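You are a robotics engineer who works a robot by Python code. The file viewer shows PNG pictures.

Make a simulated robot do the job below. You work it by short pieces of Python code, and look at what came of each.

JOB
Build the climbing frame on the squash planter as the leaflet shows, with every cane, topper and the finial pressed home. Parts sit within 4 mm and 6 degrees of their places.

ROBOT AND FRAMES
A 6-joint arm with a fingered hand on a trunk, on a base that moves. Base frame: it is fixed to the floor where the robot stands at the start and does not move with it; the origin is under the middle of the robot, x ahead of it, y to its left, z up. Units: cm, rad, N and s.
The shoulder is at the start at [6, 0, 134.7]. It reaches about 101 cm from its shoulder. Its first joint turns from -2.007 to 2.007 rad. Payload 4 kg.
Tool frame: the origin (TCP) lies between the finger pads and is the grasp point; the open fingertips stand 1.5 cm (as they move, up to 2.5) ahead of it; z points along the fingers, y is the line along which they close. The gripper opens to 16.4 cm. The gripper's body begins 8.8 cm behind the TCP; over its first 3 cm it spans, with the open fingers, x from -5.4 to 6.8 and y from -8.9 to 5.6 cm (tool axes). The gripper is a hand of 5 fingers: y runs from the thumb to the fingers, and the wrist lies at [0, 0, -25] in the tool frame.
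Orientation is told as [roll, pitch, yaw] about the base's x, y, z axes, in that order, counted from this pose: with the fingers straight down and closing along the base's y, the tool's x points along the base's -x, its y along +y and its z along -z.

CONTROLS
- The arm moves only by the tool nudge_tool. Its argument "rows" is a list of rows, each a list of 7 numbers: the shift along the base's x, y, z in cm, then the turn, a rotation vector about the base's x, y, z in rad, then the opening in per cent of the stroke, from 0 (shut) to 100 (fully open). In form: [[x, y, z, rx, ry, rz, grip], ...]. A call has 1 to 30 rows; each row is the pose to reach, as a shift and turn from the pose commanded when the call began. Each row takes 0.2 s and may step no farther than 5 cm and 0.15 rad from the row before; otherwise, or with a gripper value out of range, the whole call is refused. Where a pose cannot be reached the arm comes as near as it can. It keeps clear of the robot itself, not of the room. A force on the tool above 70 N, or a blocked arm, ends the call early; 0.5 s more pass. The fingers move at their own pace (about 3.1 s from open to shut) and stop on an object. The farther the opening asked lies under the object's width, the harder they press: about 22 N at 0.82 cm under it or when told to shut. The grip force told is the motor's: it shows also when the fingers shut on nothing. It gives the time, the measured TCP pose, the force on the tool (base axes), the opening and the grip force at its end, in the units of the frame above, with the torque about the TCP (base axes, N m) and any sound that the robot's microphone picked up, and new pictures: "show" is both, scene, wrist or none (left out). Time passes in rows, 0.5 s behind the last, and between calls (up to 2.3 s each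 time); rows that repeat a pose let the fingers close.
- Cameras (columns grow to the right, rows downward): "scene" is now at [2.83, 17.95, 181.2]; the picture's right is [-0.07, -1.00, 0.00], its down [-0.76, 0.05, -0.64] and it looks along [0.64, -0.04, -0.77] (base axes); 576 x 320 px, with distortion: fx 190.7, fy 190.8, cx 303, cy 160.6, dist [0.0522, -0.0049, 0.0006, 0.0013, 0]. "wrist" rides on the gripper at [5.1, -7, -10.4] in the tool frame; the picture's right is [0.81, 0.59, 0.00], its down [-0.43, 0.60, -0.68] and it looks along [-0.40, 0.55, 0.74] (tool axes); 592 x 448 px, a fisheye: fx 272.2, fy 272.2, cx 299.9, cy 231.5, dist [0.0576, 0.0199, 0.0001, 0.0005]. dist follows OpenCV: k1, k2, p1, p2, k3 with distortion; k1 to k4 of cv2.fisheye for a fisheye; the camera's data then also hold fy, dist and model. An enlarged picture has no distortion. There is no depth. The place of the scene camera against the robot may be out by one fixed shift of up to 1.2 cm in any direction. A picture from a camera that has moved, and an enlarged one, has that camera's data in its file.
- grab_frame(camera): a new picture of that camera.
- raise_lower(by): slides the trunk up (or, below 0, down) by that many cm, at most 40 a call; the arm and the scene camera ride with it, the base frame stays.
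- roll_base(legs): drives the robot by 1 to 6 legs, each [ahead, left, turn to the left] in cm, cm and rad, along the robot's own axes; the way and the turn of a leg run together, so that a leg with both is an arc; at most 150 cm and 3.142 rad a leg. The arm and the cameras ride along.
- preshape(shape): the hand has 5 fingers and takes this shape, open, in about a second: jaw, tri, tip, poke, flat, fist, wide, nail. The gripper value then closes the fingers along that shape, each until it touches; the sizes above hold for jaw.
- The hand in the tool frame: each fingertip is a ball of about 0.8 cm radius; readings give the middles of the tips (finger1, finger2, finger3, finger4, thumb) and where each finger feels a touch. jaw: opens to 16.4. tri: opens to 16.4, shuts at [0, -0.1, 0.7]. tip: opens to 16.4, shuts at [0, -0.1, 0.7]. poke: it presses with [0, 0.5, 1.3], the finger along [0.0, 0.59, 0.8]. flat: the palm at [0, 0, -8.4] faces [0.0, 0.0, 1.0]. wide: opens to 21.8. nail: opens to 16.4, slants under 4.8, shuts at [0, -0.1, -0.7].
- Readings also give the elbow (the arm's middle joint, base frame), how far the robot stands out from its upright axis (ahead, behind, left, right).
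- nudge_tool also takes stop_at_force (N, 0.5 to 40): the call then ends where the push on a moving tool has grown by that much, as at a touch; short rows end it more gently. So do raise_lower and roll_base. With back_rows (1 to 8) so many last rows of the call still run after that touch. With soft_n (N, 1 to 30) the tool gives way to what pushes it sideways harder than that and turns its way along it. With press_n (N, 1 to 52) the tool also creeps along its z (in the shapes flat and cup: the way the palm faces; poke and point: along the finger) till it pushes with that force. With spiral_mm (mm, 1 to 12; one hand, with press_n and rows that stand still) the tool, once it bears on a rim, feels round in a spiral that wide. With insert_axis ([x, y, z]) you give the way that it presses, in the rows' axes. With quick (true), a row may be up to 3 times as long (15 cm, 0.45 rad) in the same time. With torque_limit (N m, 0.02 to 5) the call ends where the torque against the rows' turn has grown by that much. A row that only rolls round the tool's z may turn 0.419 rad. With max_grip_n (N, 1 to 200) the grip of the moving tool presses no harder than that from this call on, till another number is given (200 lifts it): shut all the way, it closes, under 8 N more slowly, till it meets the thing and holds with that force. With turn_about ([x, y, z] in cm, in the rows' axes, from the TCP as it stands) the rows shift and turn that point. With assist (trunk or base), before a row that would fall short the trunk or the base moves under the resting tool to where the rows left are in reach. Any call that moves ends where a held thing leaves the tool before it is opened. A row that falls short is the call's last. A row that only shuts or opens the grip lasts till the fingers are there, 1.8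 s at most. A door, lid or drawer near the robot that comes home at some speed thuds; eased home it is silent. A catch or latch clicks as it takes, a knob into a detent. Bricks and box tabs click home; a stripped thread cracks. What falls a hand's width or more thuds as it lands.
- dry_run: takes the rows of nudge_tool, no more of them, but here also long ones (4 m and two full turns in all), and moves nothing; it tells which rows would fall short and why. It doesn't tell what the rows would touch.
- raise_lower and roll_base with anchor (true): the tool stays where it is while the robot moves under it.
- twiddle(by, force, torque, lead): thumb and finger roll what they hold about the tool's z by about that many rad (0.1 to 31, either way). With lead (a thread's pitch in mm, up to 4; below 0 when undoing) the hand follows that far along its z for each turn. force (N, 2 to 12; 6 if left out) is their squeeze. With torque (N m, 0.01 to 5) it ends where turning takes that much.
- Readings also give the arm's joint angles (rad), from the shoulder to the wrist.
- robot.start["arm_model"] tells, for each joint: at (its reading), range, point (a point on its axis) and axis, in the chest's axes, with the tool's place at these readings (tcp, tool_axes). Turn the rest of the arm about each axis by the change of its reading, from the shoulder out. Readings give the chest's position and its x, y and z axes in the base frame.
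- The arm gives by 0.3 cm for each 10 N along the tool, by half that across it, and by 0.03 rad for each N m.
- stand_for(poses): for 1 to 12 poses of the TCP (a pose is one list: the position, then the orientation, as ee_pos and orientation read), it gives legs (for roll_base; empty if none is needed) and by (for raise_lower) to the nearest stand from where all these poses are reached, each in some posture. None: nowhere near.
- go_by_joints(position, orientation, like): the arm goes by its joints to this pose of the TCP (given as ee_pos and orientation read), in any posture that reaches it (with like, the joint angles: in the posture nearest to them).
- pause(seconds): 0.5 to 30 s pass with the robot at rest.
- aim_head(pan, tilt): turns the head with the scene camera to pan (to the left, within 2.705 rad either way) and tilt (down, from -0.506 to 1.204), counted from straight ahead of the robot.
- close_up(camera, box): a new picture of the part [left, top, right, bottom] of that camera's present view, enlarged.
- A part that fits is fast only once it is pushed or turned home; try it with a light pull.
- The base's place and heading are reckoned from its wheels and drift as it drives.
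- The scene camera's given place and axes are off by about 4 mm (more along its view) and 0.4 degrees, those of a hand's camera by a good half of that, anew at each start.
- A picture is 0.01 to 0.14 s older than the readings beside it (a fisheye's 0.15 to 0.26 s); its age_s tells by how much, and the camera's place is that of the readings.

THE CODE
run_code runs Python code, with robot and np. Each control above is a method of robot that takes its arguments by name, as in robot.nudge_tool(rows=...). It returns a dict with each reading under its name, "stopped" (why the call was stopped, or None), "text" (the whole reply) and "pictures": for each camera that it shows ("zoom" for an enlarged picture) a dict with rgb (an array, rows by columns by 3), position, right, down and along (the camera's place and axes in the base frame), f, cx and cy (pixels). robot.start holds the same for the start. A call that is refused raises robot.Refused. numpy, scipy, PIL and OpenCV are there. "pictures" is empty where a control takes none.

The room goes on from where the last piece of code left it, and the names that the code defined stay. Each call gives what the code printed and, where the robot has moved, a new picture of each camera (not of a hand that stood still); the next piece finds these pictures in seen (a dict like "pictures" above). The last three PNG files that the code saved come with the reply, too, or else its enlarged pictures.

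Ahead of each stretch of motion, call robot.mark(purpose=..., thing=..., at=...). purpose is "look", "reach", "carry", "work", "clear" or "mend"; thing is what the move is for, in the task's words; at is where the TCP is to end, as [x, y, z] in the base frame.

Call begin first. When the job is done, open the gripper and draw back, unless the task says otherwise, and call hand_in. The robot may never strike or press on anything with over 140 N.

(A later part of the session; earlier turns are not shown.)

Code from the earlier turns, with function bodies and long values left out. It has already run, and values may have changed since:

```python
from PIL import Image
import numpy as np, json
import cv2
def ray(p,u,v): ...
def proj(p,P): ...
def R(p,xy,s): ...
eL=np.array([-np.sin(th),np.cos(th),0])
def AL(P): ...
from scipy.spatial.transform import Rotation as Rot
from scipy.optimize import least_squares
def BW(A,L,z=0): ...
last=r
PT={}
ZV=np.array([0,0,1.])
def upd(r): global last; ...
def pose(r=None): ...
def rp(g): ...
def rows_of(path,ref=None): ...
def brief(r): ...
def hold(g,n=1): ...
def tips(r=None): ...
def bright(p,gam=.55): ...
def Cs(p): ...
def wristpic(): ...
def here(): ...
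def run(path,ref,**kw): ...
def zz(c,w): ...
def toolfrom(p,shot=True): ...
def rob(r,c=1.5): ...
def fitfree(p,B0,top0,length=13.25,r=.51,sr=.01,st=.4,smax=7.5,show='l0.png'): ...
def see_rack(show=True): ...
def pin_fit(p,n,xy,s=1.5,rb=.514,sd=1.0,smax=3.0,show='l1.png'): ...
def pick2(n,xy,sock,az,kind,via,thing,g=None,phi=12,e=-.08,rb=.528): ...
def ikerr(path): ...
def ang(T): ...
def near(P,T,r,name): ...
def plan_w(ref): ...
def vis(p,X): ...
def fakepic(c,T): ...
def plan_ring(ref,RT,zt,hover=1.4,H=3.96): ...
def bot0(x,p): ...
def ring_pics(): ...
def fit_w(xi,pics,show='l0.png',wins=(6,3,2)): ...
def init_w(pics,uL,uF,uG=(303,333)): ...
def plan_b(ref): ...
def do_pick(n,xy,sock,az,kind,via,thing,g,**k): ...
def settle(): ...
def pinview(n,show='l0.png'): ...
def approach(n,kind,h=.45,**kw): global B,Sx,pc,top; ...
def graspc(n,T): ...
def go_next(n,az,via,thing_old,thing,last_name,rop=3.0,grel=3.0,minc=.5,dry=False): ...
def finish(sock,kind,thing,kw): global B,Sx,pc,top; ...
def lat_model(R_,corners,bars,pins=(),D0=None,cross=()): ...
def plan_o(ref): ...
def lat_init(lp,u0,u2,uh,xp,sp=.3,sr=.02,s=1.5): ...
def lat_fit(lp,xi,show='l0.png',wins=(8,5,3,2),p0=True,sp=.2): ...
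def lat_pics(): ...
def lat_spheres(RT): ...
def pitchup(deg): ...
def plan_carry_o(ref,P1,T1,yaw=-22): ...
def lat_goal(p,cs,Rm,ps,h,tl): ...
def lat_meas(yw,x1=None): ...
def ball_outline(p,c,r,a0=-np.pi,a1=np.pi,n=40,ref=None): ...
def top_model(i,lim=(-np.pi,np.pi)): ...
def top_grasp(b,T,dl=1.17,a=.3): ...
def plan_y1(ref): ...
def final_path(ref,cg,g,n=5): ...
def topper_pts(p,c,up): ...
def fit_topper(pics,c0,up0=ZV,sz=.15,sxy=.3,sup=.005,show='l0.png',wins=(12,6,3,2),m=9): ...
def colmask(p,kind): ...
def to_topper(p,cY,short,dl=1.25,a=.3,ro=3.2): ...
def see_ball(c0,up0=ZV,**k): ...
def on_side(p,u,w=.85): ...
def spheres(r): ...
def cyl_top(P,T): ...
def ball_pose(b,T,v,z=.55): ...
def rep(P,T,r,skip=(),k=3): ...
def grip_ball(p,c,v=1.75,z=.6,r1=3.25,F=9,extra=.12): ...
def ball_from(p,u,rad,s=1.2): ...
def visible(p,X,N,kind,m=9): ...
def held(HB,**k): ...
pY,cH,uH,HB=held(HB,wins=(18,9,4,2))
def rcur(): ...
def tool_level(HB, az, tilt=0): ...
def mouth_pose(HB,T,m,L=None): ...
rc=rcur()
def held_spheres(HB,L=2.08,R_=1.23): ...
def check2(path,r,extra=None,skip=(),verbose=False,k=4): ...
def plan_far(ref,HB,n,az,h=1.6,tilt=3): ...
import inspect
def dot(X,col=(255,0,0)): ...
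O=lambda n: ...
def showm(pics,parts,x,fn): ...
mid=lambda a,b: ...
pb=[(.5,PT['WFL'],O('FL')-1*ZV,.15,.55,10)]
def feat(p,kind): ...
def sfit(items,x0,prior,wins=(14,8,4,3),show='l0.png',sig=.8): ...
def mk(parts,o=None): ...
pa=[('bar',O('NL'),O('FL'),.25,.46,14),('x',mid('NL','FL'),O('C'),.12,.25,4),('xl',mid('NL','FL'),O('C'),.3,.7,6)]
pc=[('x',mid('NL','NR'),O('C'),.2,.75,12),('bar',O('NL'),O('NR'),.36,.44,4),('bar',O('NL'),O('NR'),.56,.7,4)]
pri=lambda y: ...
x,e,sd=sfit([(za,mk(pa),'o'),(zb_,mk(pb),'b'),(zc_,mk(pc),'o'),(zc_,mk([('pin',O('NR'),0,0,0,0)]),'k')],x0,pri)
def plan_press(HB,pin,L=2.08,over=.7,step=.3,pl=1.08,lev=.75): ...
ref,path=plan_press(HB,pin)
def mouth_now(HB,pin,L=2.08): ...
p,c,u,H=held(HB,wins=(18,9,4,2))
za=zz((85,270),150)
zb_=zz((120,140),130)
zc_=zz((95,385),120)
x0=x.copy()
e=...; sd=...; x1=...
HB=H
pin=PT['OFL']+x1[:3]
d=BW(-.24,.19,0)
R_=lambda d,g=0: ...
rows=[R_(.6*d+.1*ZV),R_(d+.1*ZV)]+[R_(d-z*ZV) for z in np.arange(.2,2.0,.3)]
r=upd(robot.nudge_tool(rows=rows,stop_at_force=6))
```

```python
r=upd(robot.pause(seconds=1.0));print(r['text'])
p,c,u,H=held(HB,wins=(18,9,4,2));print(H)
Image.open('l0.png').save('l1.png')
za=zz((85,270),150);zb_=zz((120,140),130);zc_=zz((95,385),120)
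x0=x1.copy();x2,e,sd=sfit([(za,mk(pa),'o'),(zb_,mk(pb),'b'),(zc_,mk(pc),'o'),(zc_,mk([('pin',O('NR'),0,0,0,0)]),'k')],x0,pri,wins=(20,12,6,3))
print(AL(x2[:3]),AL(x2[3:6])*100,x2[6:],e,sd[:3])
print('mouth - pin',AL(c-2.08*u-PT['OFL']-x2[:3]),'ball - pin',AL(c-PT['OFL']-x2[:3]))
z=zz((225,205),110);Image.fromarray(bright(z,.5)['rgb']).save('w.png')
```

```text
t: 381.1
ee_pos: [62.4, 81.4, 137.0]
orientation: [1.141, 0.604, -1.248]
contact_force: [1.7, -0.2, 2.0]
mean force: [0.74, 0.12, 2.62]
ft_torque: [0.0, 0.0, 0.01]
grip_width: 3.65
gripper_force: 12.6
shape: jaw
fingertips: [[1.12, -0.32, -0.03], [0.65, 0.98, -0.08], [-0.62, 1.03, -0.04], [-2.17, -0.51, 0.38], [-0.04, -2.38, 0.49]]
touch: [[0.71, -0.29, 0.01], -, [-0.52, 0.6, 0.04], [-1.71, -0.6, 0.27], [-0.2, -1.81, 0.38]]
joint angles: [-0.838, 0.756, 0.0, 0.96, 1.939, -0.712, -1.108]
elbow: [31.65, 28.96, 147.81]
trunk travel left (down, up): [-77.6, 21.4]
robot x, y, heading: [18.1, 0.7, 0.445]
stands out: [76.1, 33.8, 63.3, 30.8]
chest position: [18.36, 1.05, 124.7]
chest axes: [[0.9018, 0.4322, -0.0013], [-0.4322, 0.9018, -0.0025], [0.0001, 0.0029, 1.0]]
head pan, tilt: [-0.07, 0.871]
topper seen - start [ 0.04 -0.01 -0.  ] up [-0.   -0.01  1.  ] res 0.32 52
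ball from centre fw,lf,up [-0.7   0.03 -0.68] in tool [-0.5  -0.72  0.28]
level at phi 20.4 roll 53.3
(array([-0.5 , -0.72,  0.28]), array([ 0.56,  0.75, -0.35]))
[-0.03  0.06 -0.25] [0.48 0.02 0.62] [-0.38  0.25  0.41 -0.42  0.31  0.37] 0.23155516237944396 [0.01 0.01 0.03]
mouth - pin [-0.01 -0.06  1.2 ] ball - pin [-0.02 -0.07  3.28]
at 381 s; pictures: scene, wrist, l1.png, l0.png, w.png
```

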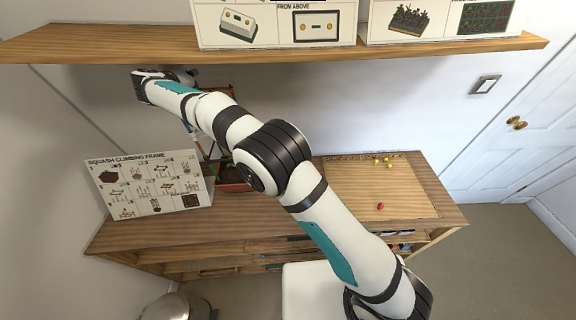

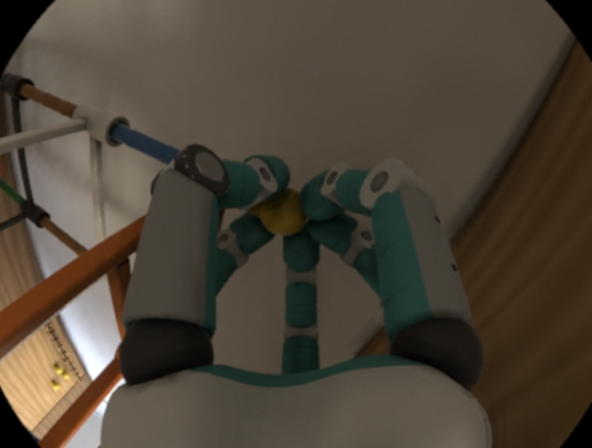

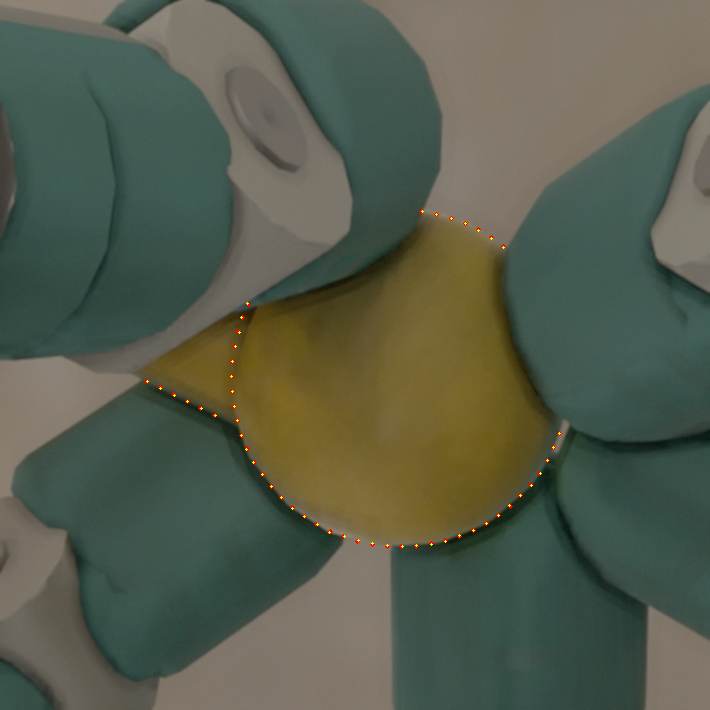

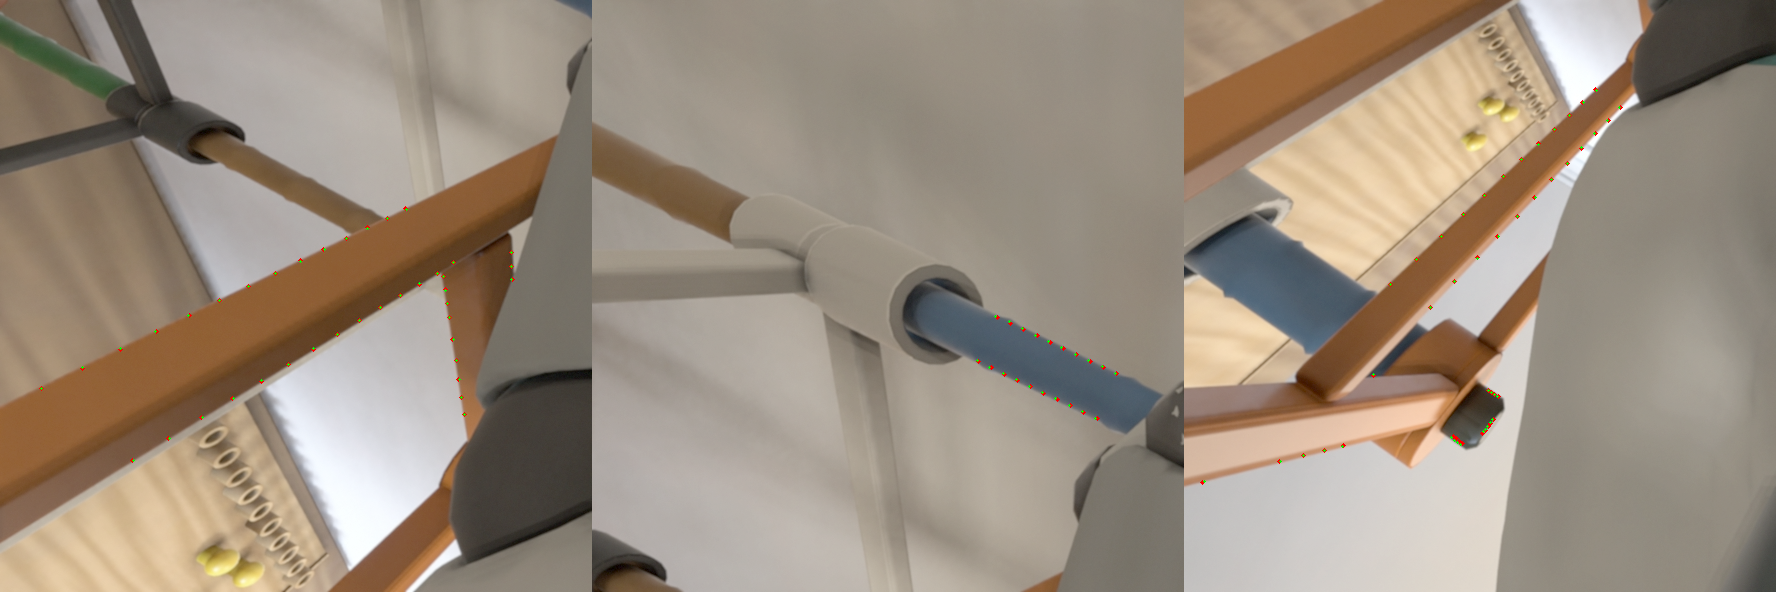

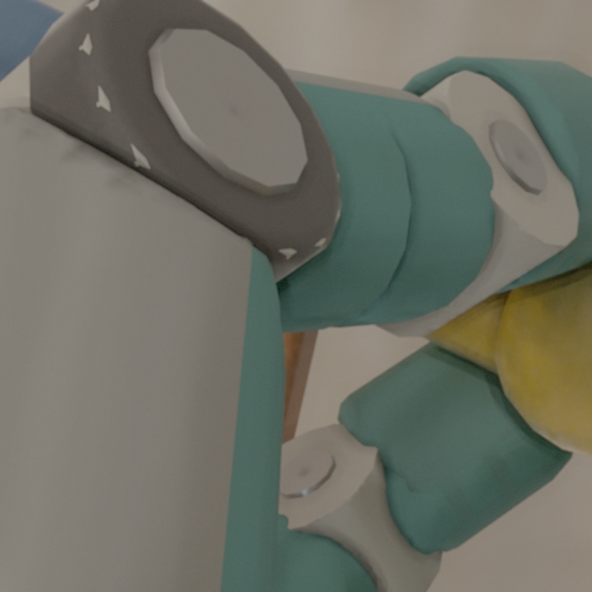

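```python
HB=H;pin=PT['OFL']+x2[:3]
d=BW(.33,-.12,0)
r=upd(robot.nudge_tool(rows=[R_(.2*ZV),R_(d+.2*ZV)]));brief(r);mouth_now(HB,pin)
r=upd(robot.nudge_tool(rows=hold(0,3),press_n=12,spiral_mm=4,insert_axis=[0,0,-1]));brief(r);mouth_now(HB,pin);tips()
```

```text
t 381.8 stopped None tipsC [ 92.31  46.73 136.75] F(A,L,z) [ 0.64 -0.52  0.  ] w 3.68 gf 12.6 q [-0.83  0.76  0.94  1.96 -0.71 -1.13]
    touch: [[0.7, -0.3, 0.05], -, [-0.5, 0.57, 0.0], [-1.71, -0.58, 0.48], [-0.23, -1.91, 0.33]]
    joints allow a turn about the tool's z of: [4.014, -1.745]
mouth - pin [0.33 0.03 1.39] up [-0.   -0.01  1.  ]
t 398.6 stopped None tipsC [ 91.85  46.31 136.57] F(A,L,z) [1.96 0.39 6.7 ] w 3.61 gf 13.1 q [-0.84  0.74  1.    1.91 -0.7  -1.06]
    mean force: [0.26, 0.5, 5.96]
    touch: [[0.78, -0.37, 0.01], -, [-0.62, 0.64, 0.08], [-1.63, -0.63, 0.29], [-0.28, -1.78, 0.42]]
    joints allow a turn about the tool's z of: [4.014, -1.92]
    the tool went since the first touch: [-0.28, -0.46, -0.16]
mouth - pin [-0.11 -0.35  1.21] up [-0.01 -0.02  1.  ]
r [1.34 1.18 1.43 2.12 2.27] rel(A,L,z) [array([-0.69,  1.11,  0.83]), array([-0.32, -0.08,  1.37]), array([-0.42, -1.44,  0.65]), array([-0.68, -1.42, -1.45]), array([-1.01,  1.29, -1.59])]
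at 399 s; pictures: scene, wrist
```

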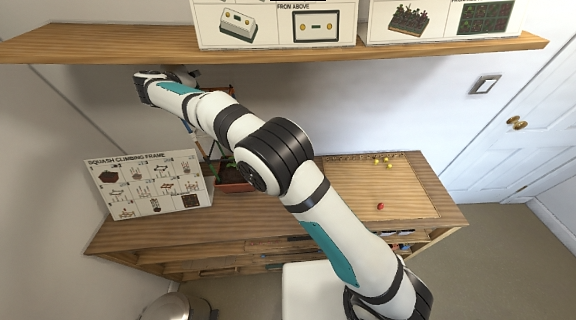

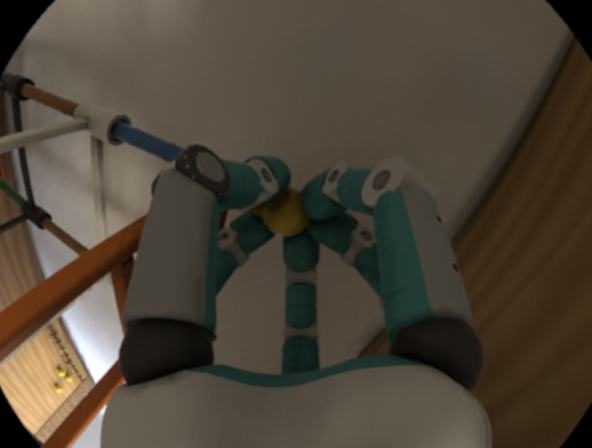

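```python
print(last['text'])
p,c,u,H=held(HB,wins=(18,9,4,2));print(H)
Image.open('l0.png').save('l1.png')
za=zz((85,270),150);zb_=zz((120,140),130);zc_=zz((95,385),120)
x0=x2.copy();x3,e,sd=sfit([(za,mk(pa),'o'),(zb_,mk(pb),'b'),(zc_,mk(pc),'o'),(zc_,mk([('pin',O('NR'),0,0,0,0)]),'k')],x0,pri,wins=(30,20,12,6,3))
print(AL(x3[:3]),AL(x3[3:6])*100,x3[6:],e,sd[:3])
print('mouth - pin',AL(c-2.08*u-PT['OFL']-x3[:3]),'ball - pin',AL(c-PT['OFL']-x3[:3]))
z=zz((235,215),100);Image.fromarray(bright(z,.5)['rgb']).save('w.png')
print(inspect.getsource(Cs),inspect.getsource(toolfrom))
```

```text
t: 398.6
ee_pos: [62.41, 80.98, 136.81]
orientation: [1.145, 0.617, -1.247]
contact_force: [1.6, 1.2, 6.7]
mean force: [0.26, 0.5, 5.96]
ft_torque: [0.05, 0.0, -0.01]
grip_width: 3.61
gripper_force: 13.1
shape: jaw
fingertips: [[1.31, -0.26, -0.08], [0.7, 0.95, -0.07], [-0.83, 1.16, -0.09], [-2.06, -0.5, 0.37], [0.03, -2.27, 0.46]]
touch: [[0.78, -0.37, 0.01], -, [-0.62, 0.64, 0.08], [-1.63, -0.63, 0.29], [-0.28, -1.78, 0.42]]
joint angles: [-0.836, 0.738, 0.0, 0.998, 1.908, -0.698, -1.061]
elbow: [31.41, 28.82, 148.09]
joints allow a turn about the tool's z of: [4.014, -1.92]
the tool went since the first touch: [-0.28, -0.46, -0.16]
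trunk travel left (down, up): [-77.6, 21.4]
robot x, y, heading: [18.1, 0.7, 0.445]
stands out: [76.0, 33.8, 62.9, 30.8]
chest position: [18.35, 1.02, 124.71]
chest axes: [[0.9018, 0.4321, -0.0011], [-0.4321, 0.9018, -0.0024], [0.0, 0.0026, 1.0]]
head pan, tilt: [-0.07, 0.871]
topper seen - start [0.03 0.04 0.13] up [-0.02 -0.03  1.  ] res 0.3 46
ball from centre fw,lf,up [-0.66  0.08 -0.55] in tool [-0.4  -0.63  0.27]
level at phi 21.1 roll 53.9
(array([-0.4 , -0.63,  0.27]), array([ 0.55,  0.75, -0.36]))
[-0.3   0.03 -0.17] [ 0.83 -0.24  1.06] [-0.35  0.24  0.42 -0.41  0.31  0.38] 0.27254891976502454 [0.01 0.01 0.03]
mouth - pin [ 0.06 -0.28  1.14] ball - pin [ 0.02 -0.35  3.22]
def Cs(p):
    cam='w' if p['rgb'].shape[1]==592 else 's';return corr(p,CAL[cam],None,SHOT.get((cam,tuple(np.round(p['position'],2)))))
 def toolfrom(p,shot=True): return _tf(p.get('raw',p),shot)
at 399 s; pictures: l1.png, l0.png, w.png
```

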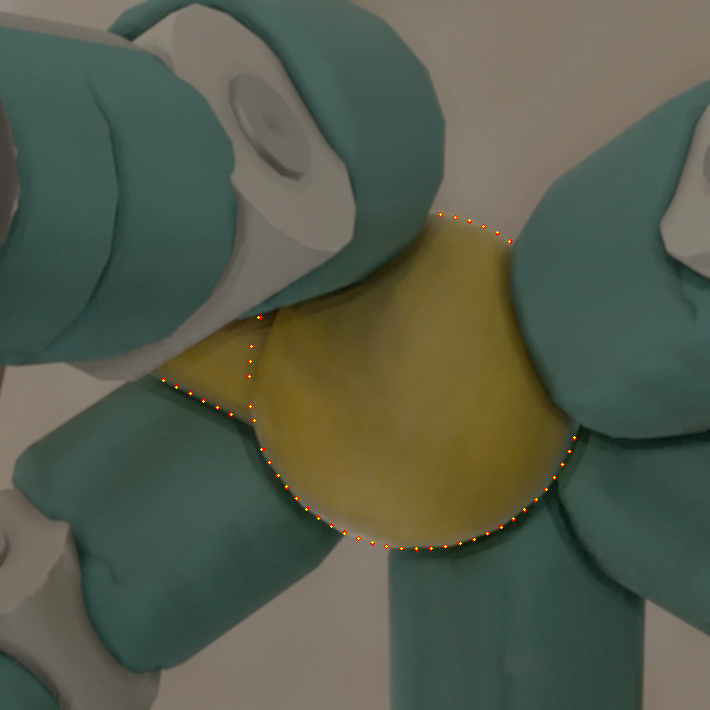

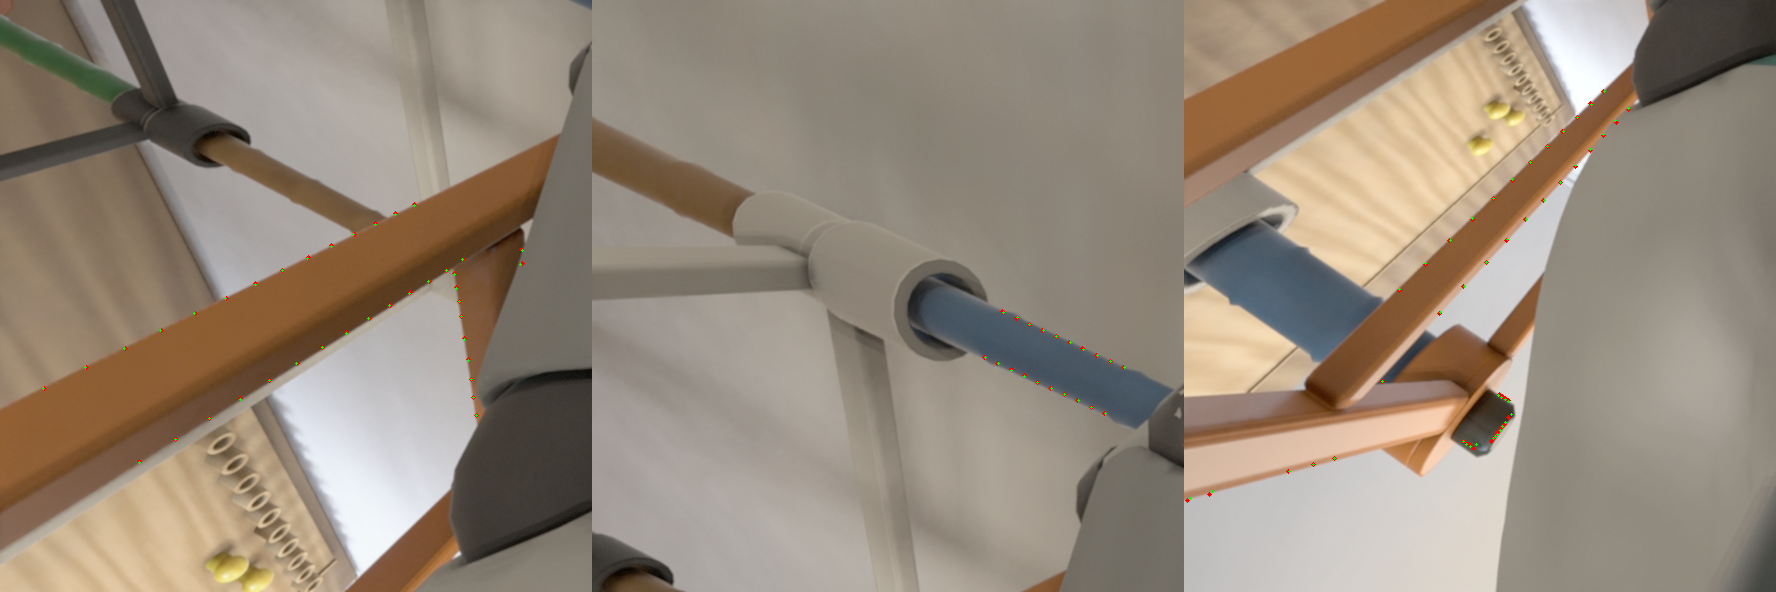

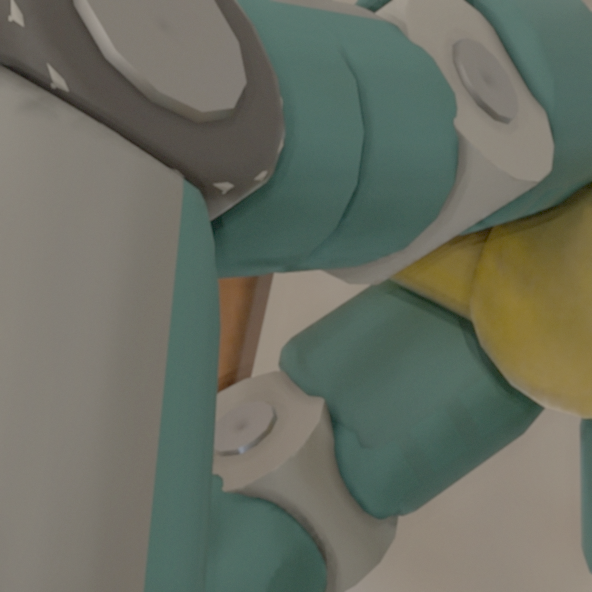

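```python
def pics_in(v,name,depth=0):
    if isinstance(v,dict) and 'rgb' in v: yield name,v
    elif isinstance(v,dict) and depth<2:
        for k,a in v.items(): yield from pics_in(a,f'{name}[{k!r}]',depth+1)
    elif isinstance(v,(list,tuple)) and depth<2 and len(v)<50:
        for k,a in enumerate(v): yield from pics_in(a,f'{name}[{k}]',depth+1)
for k,v in list(globals().items()):
    if k.startswith('_'): continue
    for nm,pp in pics_in(v,k):
        a=AL(np.array(pp['position']))
        if a[1]<-10 and a[2]<110: print(nm,pp['rgb'].shape,a,round(float(pp['f'])))
pj=zz(proj(Cs(wristpic()),c-.7*u),70);im=pj['rgb'].astype(float);im=np.clip((im/ np.percentile(im,99))**.9*255,0,255).astype(np.uint8)
img=np.array(Image.fromarray(im).resize((1184,1184),Image.BICUBIC));Image.fromarray(img).save('w0.png')
def junction(p,c,up,rn=.85,R_=1.23,n=40):
    v=p['position']-c;w=v-up*(v@up);w/=np.linalg.norm(w);s=np.cross(up,w);a=np.linspace(-1.5,1.5,n)
    return c-up*np.sqrt(R_**2-rn**2)+rn*(np.cos(a)[:,None]*w+np.sin(a)[:,None]*s)
ray_=c-pj['position'];ray_[2]=0;ray_/=np.linalg.norm(ray_)
for t,col in((0,(255,0,0)),(10,(0,255,0)),(20,(0,0,255))):
    uu=u*np.cos(np.radians(t))-ray_*np.sin(np.radians(t))
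    for a in proj(pj,junction(pj,c,uu)): cv2.circle(img,tuple(np.round((a+.5)*2-.5).astype(int).tolist()),2,col,-1)
Image.fromarray(img).save('w.png')
```

```text
q (592, 592, 3) [ 70.51 -29.84  93.13] 1506
W8 (592, 592, 3) [ 84.67 -36.12  91.31] 802
items[0][0] (592, 592, 3) [ 62.71 -24.53  93.48] 2176
items[1][0] (592, 592, 3) [ 62.71 -24.53  93.48] 901
items[2][0] (592, 592, 3) [ 62.71 -24.53  93.48] 620
pA (592, 592, 3) [ 63.13 -24.47 106.44] 561
pB (592, 592, 3) [ 63.13 -24.47 106.44] 441
finpic (592, 592, 3) [ 63.28 -25.09  97.02] 1197
finpic2 (592, 592, 3) [ 63.02 -24.66  93.19] 1198
topA (592, 592, 3) [ 84.67 -36.12  91.31] 638
topB (592, 592, 3) [ 84.67 -36.12  91.31] 915
topW (448, 592, 3) [ 84.67 -36.12  91.31] 272
qa (592, 592, 3) [ 84.54 -35.91  91.25] 638
qb (592, 592, 3) [ 84.54 -35.91  91.25] 915
pY (592, 592, 3) [ 70.51 -29.84  93.13] 1553
at 399 s; pictures: w0.png, w.png
```

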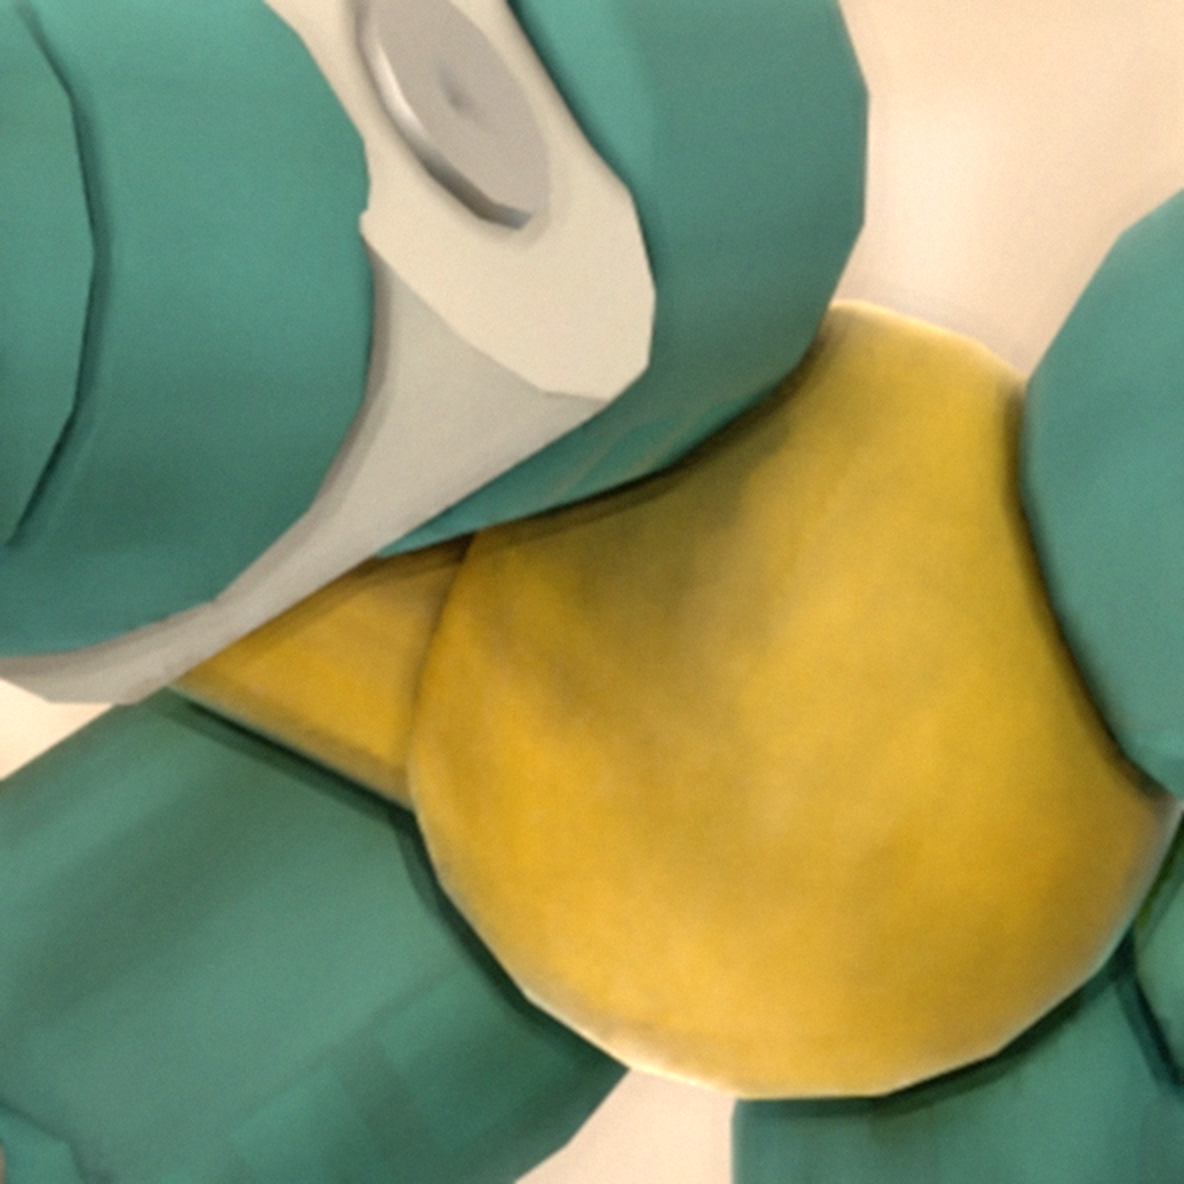

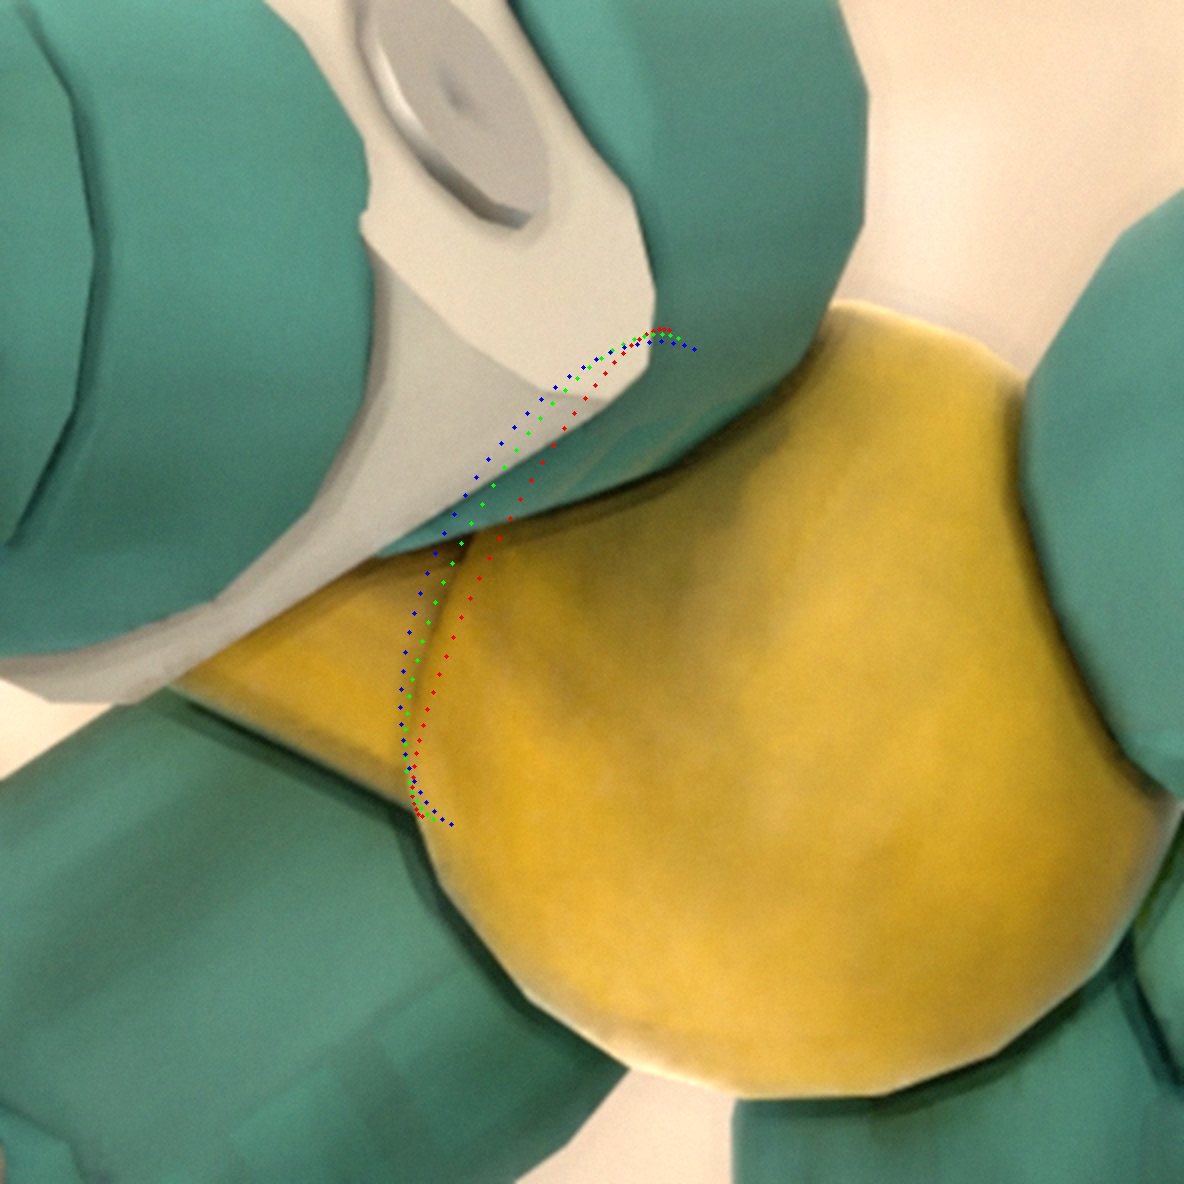

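```python
out=[]
for nm in ('pY','topA','topB','W8'):
    pp=globals()[nm];img=bright(pp,.9)['rgb'].copy()
    out.append(img)
    print(nm,[ (n,proj(pp,PT[n]).round()) for n in ('y1','y2','y3','y4')])
Image.fromarray(np.vstack([np.hstack(out[:2]),np.hstack(out[2:])])).save('w.png')
Image.fromarray(pY['rgb']).resize((1184,1184),Image.BICUBIC).save('w0.png')
```

```text
pY [('y1', array([-164.,   13.])), ('y2', array([163.,  55.])), ('y3', array([ 337., -112.])), ('y4', array([ 387., -495.]))]
topA [('y1', array([ 24793., -11765.])), ('y2', array([332., 291.])), ('y3', array([614., -21.])), ('y4', array([ 173., -620.]))]
topB [('y1', array([ 35084., -16528.])), ('y2', array([ -6., 766.])), ('y3', array([399., 319.])), ('y4', array([-235., -541.]))]
W8 [('y1', array([ 30170., -14710.])), ('y2', array([-587.,  449.])), ('y3', array([-232.,   57.])), ('y4', array([-788., -696.]))]
at 399 s; pictures: w.png, w0.png
```

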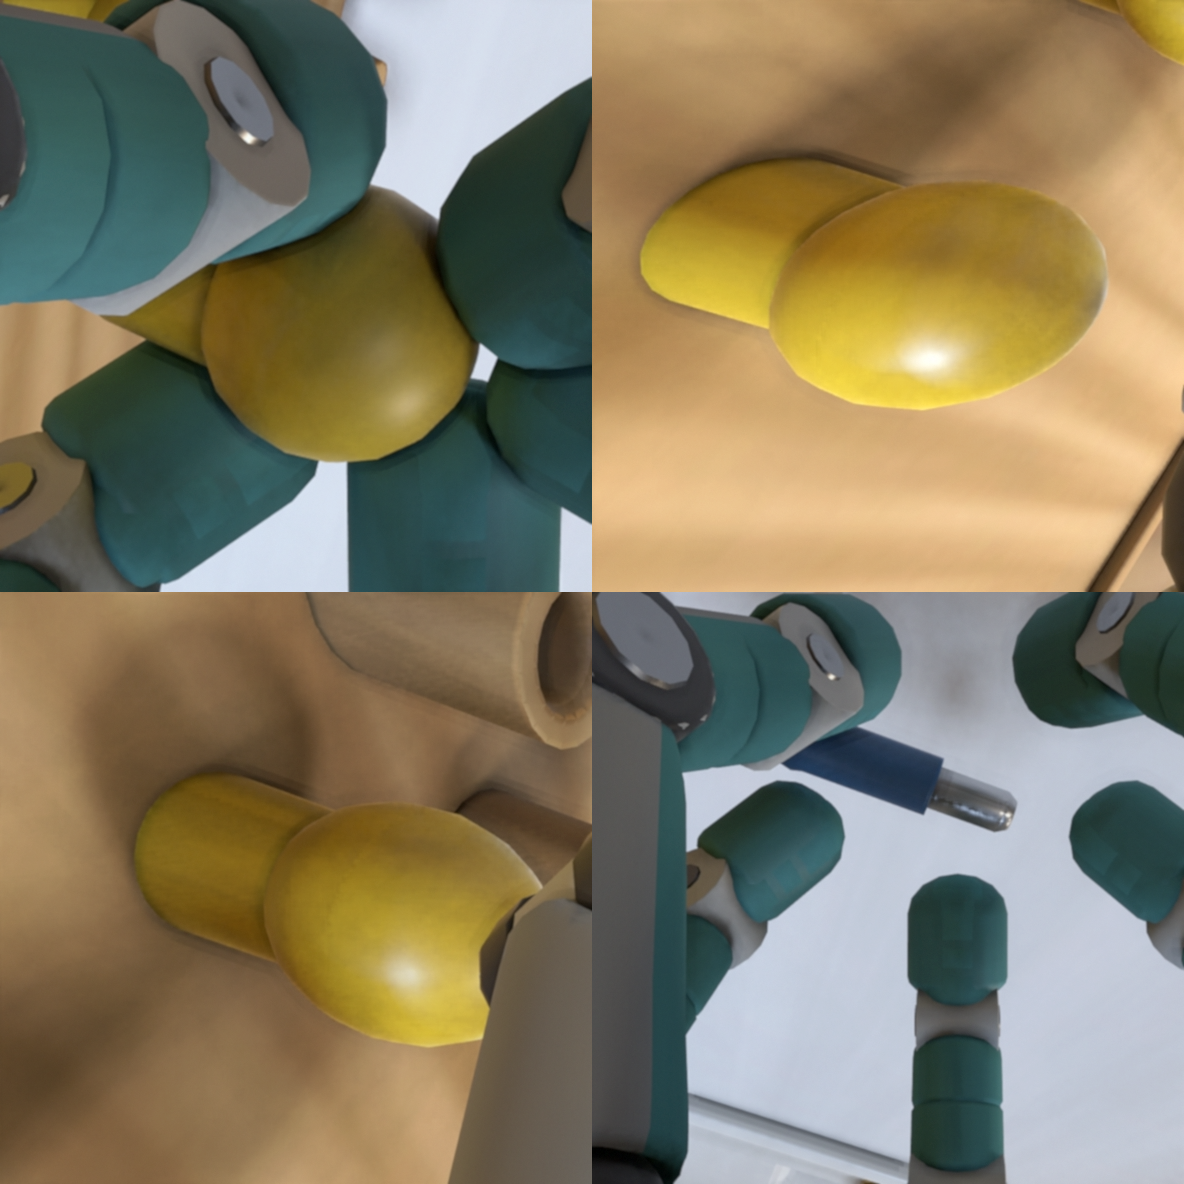

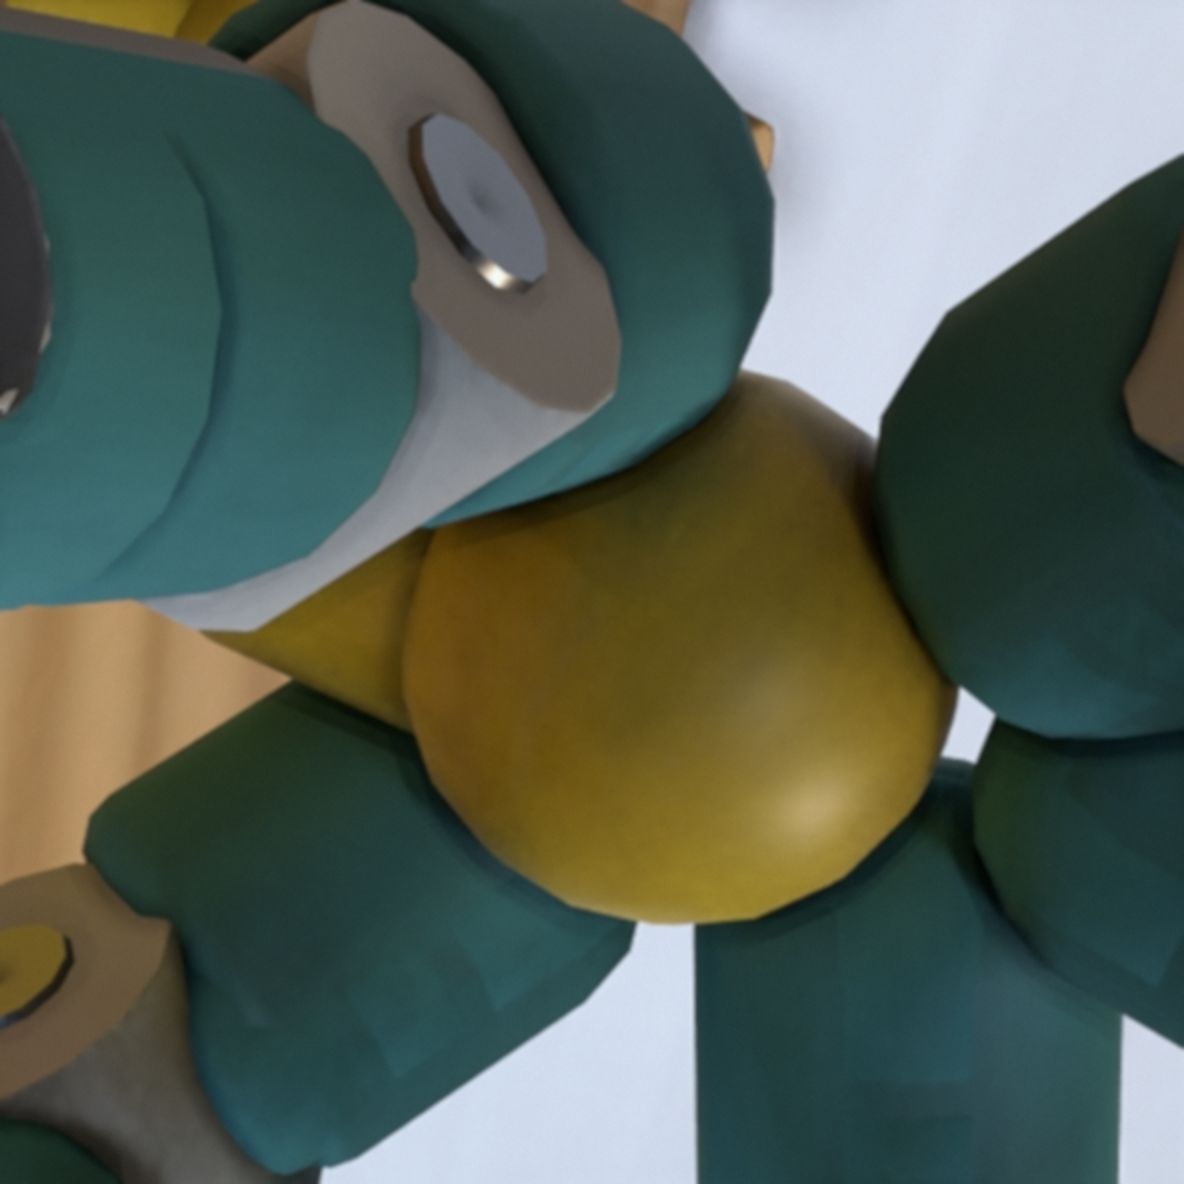

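```python
def fit_tilt(pj,sil,neck,seam,c0,u0,R_=1.23,rn=.85,s=2):
    V=lambda L:(np.array(L,float)+.5)/s-.5
    o=pj['position'];dr=lambda L:np.array([ray(pj,a)[1] if isinstance(ray(pj,a),tuple) else ray(pj,a) for a in V(L)])
    Ds,Dn,Dm=dr(sil),dr(neck),dr(seam);Ds/=np.linalg.norm(Ds,axis=1)[:,None];Dn/=np.linalg.norm(Dn,axis=1)[:,None]
    e1=np.cross(u0,eL);e1/=np.linalg.norm(e1);e2=np.cross(u0,e1);U_=lambda x:(lambda v:v/np.linalg.norm(v))(u0+x[3]*e1+x[4]*e2)
    def f(x):
        c=x[:3];u=U_(x);v=c-o;r1=np.linalg.norm(np.cross(Ds,v),axis=1)-R_
        n=np.cross(Dn,u);r2=np.abs(n@v)/np.linalg.norm(n,axis=1)-rn
        J=proj(pj,junction(pj,c,u,rn,R_,400));k=np.linalg.norm(v)/pj['f'];r3=[]
        for a in V(seam):
            i=np.linalg.norm(J-a,axis=1).argmin();i=min(i,398);t=J[i+1]-J[i];t/=np.linalg.norm(t);r3.append((t[0]*(a-J[i])[1]-t[1]*(a-J[i])[0])*k)
        return np.r_[r1,r2,r3]
    r=least_squares(f,np.r_[c0,0,0]);print('res',r.fun.round(3));return r.x[:3],U_(r.x)
sil=[(845,302),(890,308),(950,329),(1000,357),(425,840),(484,935),(580,1033),(685,1083),(810,1095),(938,1074),(1045,1013),(1113,948),(1160,850)]
neck=[(180,690),(300,752),(405,806)];seam=[(472,540),(455,580),(435,625),(420,680),(411,740)]
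for R_t,rn in((1.23,.85),(1.24,.85),(1.23,.83),(1.23,.87),(1.2,.83)):
    cc,uu=fit_tilt(pj,sil,neck,seam,c,u,R_t,rn);print(R_t,rn,'c-cfit',AL(cc-c),'up',AL(uu),'mouth - pin',AL(cc-2.08*uu-PT['OFL']-x3[:3]))
```

```text
Traceback (most recent call last):
  File "code203", line 17, in <module>
    cc,uu=fit_tilt(pj,sil,neck,seam,c,u,R_t,rn);print(R_t,rn,'c-cfit',AL(cc-c),'up',AL(uu),'mouth - pin',AL(cc-2.08*uu-PT['OFL']-x3[:3]))
          ~~~~~~~~^^^^^^^^^^^^^^^^^^^^^^^^^^^^^
  File "code203", line 4, in fit_tilt
    Ds,Dn,Dm=dr(sil),dr(neck),dr(seam);Ds/=np.linalg.norm(Ds,axis=1)[:,None];Dn/=np.linalg.norm(Dn,axis=1)[:,None]
             ~~^^^^^
  File "code203", line 3, in <lambda>
    o=pj['position'];dr=lambda L:np.array([ray(pj,a)[1] if isinstance(ray(pj,a),tuple) else ray(pj,a) for a in V(L)])
                                                                      ~~~^^^^^^
TypeError: ray() missing 1 required positional argument: 'v'
at 399 s; pictures: none, as the robot has not moved
```

```python
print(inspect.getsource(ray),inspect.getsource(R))
def fit_tilt(pj,sil,neck,seam,c0,u0,R_=1.23,rn=.85,s=2,pr=True):
    V=lambda L:(np.array(L,float)+.5)/s-.5
    o=pj['position'];dr=lambda L:np.array([R(pj,a,s)[1] for a in L])
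    Ds,Dn=dr(sil),dr(neck);Ds/=np.linalg.norm(Ds,axis=1)[:,None];Dn/=np.linalg.norm(Dn,axis=1)[:,None]
    e1=np.cross(u0,eL);e1/=np.linalg.norm(e1);e2=np.cross(u0,e1);U_=lambda x:(lambda v:v/np.linalg.norm(v))(u0+x[3]*e1+x[4]*e2)
    def f(x):
        c=x[:3];u=U_(x);v=c-o;r1=np.linalg.norm(np.cross(Ds,v),axis=1)-R_
        n=np.cross(Dn,u);r2=np.abs(n@v)/np.linalg.norm(n,axis=1)-rn
        J=proj(pj,junction(pj,c,u,rn,R_,400));k=np.linalg.norm(v)/pj['f'];r3=[]
        for a in V(seam):
            i=np.linalg.norm(J-a,axis=1).argmin();i=min(i,398);t=J[i+1]-J[i];t/=np.linalg.norm(t);r3.append((t[0]*(a-J[i])[1]-t[1]*(a-J[i])[0])*k)
        return np.r_[r1,r2,r3]
    r=least_squares(f,np.r_[c0,0,0])
    if pr: print('res',(r.fun*1000).round().astype(int))
    return r.x[:3],U_(r.x)
for R_t,rn in((1.23,.85),(1.24,.85),(1.23,.83),(1.23,.87),(1.2,.83)):
    cc,uu=fit_tilt(pj,sil,neck,seam,c,u,R_t,rn);print(R_t,rn,'c-cfit',AL(cc-c),'up',AL(uu),'mouth - pin',AL(cc-2.08*uu-PT['OFL']-x3[:3]))
```

```text
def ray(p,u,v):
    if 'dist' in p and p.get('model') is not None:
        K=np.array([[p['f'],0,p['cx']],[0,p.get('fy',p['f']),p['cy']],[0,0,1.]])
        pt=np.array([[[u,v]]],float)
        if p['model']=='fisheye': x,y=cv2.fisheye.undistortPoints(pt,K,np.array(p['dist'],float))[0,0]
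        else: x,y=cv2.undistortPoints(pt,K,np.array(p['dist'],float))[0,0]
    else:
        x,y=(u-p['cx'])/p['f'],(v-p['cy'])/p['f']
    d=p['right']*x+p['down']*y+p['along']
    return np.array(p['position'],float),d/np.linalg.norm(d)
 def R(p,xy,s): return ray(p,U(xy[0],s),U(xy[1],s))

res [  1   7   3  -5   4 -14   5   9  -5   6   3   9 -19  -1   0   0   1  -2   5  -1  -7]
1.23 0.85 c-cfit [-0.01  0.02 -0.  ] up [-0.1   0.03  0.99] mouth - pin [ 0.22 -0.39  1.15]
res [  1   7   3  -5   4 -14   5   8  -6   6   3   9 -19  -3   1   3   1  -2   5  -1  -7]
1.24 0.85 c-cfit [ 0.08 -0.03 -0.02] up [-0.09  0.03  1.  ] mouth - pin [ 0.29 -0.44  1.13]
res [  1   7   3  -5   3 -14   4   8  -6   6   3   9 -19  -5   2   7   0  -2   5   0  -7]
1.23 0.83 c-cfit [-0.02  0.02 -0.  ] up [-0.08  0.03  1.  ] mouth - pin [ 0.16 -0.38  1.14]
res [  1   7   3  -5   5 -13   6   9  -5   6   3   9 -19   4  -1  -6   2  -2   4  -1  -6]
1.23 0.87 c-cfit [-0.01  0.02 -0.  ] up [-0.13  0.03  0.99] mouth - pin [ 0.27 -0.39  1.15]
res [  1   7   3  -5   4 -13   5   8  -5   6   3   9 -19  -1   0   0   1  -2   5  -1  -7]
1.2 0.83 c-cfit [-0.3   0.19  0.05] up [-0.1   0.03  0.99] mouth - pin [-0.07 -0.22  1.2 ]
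at 399 s; pictures: none, as the robot has not moved
```

```python
cc,uu=fit_tilt(pj,sil,neck,seam,c,u,1.235,.85,pr=False);P,T=toolfrom(pj);HB=(T.T@(cc-P)-np.array([.06,.08,0]),T.T@uu);print(HB,np.degrees(np.arcsin(-HB[1][2])),np.degrees(np.arctan2(HB[1][1],HB[1][0])))
pin=PT['OFL']+x3[:3]
ref=here();P,T=ref;u0=T@HB[1];ax=np.cross(u0,ZV);rv=ax/np.linalg.norm(ax)*np.arcsin(np.linalg.norm(ax))
T1=Rot.from_rotvec(rv*.2).as_matrix()@T
path=[(P+.3*ZV,T,0),(mouth_pose(HB,T1,pin+1.3*ZV),T1,0)]
print(np.round(rows_of(path,ref),3),AL(path[1][0]-P));check2(path,rc,None,verbose=True)
robot.mark(purpose='mend',thing='yellow topper',at=path[-1][0].tolist())
run(path,ref);settle();mouth_now(HB,pin)
za=zz((85,270),150);zb_=zz((120,140),130);zc_=zz((95,385),120)
x0=x3.copy();x4,e,sd=sfit([(za,mk(pa),'o'),(zb_,mk(pb),'b'),(zc_,mk(pc),'o'),(zc_,mk([('pin',O('NR'),0,0,0,0)]),'k')],x0,pri,wins=(30,20,12,6,3))
print(AL(x4[:3]),AL(x4[3:6])*100,x4[6:],e,sd[:3])
def zoom_topper(HB,w=70):
    pw=wristpic();P,T=toolfrom(pw);pj=zz(proj(Cs(pw),P+T@(HB[0]-.7*HB[1])),w);im=pj['rgb'].astype(float);im=np.clip((im/ np.percentile(im,99))**.9*255,0,255).astype(np.uint8)
    Image.fromarray(im).resize((1184,1184),Image.BICUBIC).save('w0.png');return pj
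pj=zoom_topper(HB)
```

```text
(array([-0.46, -0.7 ,  0.3 ]), array([ 0.59,  0.69, -0.42])) 25.116980821516126 49.26701480898308
[[ 0.    0.    0.3   0.    0.    0.    0.  ]
 [-0.39  0.25  0.2  -0.    0.02  0.    0.  ]] [-0.24  0.39  0.2 ]
0 [ 91.77  46.3  136.81] [-0.84  0.74  0.99  1.92 -0.7  -1.07] [(0.6, 'LpFL'), (0.9, 'cyl'), (1.0, 'Lc1')]
1 [ 91.53  46.69 136.7 ] [-0.84  0.75  0.97  1.96 -0.71 -1.1 ] [(0.6, 'LpFL'), (0.8, 'cyl'), (0.9, 'Lc1')]
rows 2 max dq 0.04 ik 0.0 [('LpFL', (0.64, 0)), ('cyl', (0.82, 1)), ('Lc1', (0.87, 1)), ('shelf', (0.88, 1))]
t 399.5 stopped None tipsC [ 91.51  46.7  136.54] F(A,L,z) [ 1.17 -0.11  3.4 ] w 3.61 gf 13.1 q [-0.84  0.74  0.97  1.96 -0.71 -1.1 ]
    touch: [[0.82, -0.46, 0.1], -, [-0.5, 0.67, 0.1], [-1.57, -0.54, 0.28], [-0.15, -1.8, 0.39]]
    joints allow a turn about the tool's z of: [4.014, -1.92]
mouth - pin [-0.02  0.    1.14] up [-0.08  0.03  1.  ]
[-0.51  0.31 -0.11] [ 0.56 -1.09  3.38] [-0.35 -0.08  0.55 -0.41  0.17  0.49] 0.43696797761076045 [0.01 0.01 0.03]
at 400 s; pictures: scene, wrist, l0.png, w0.png
```

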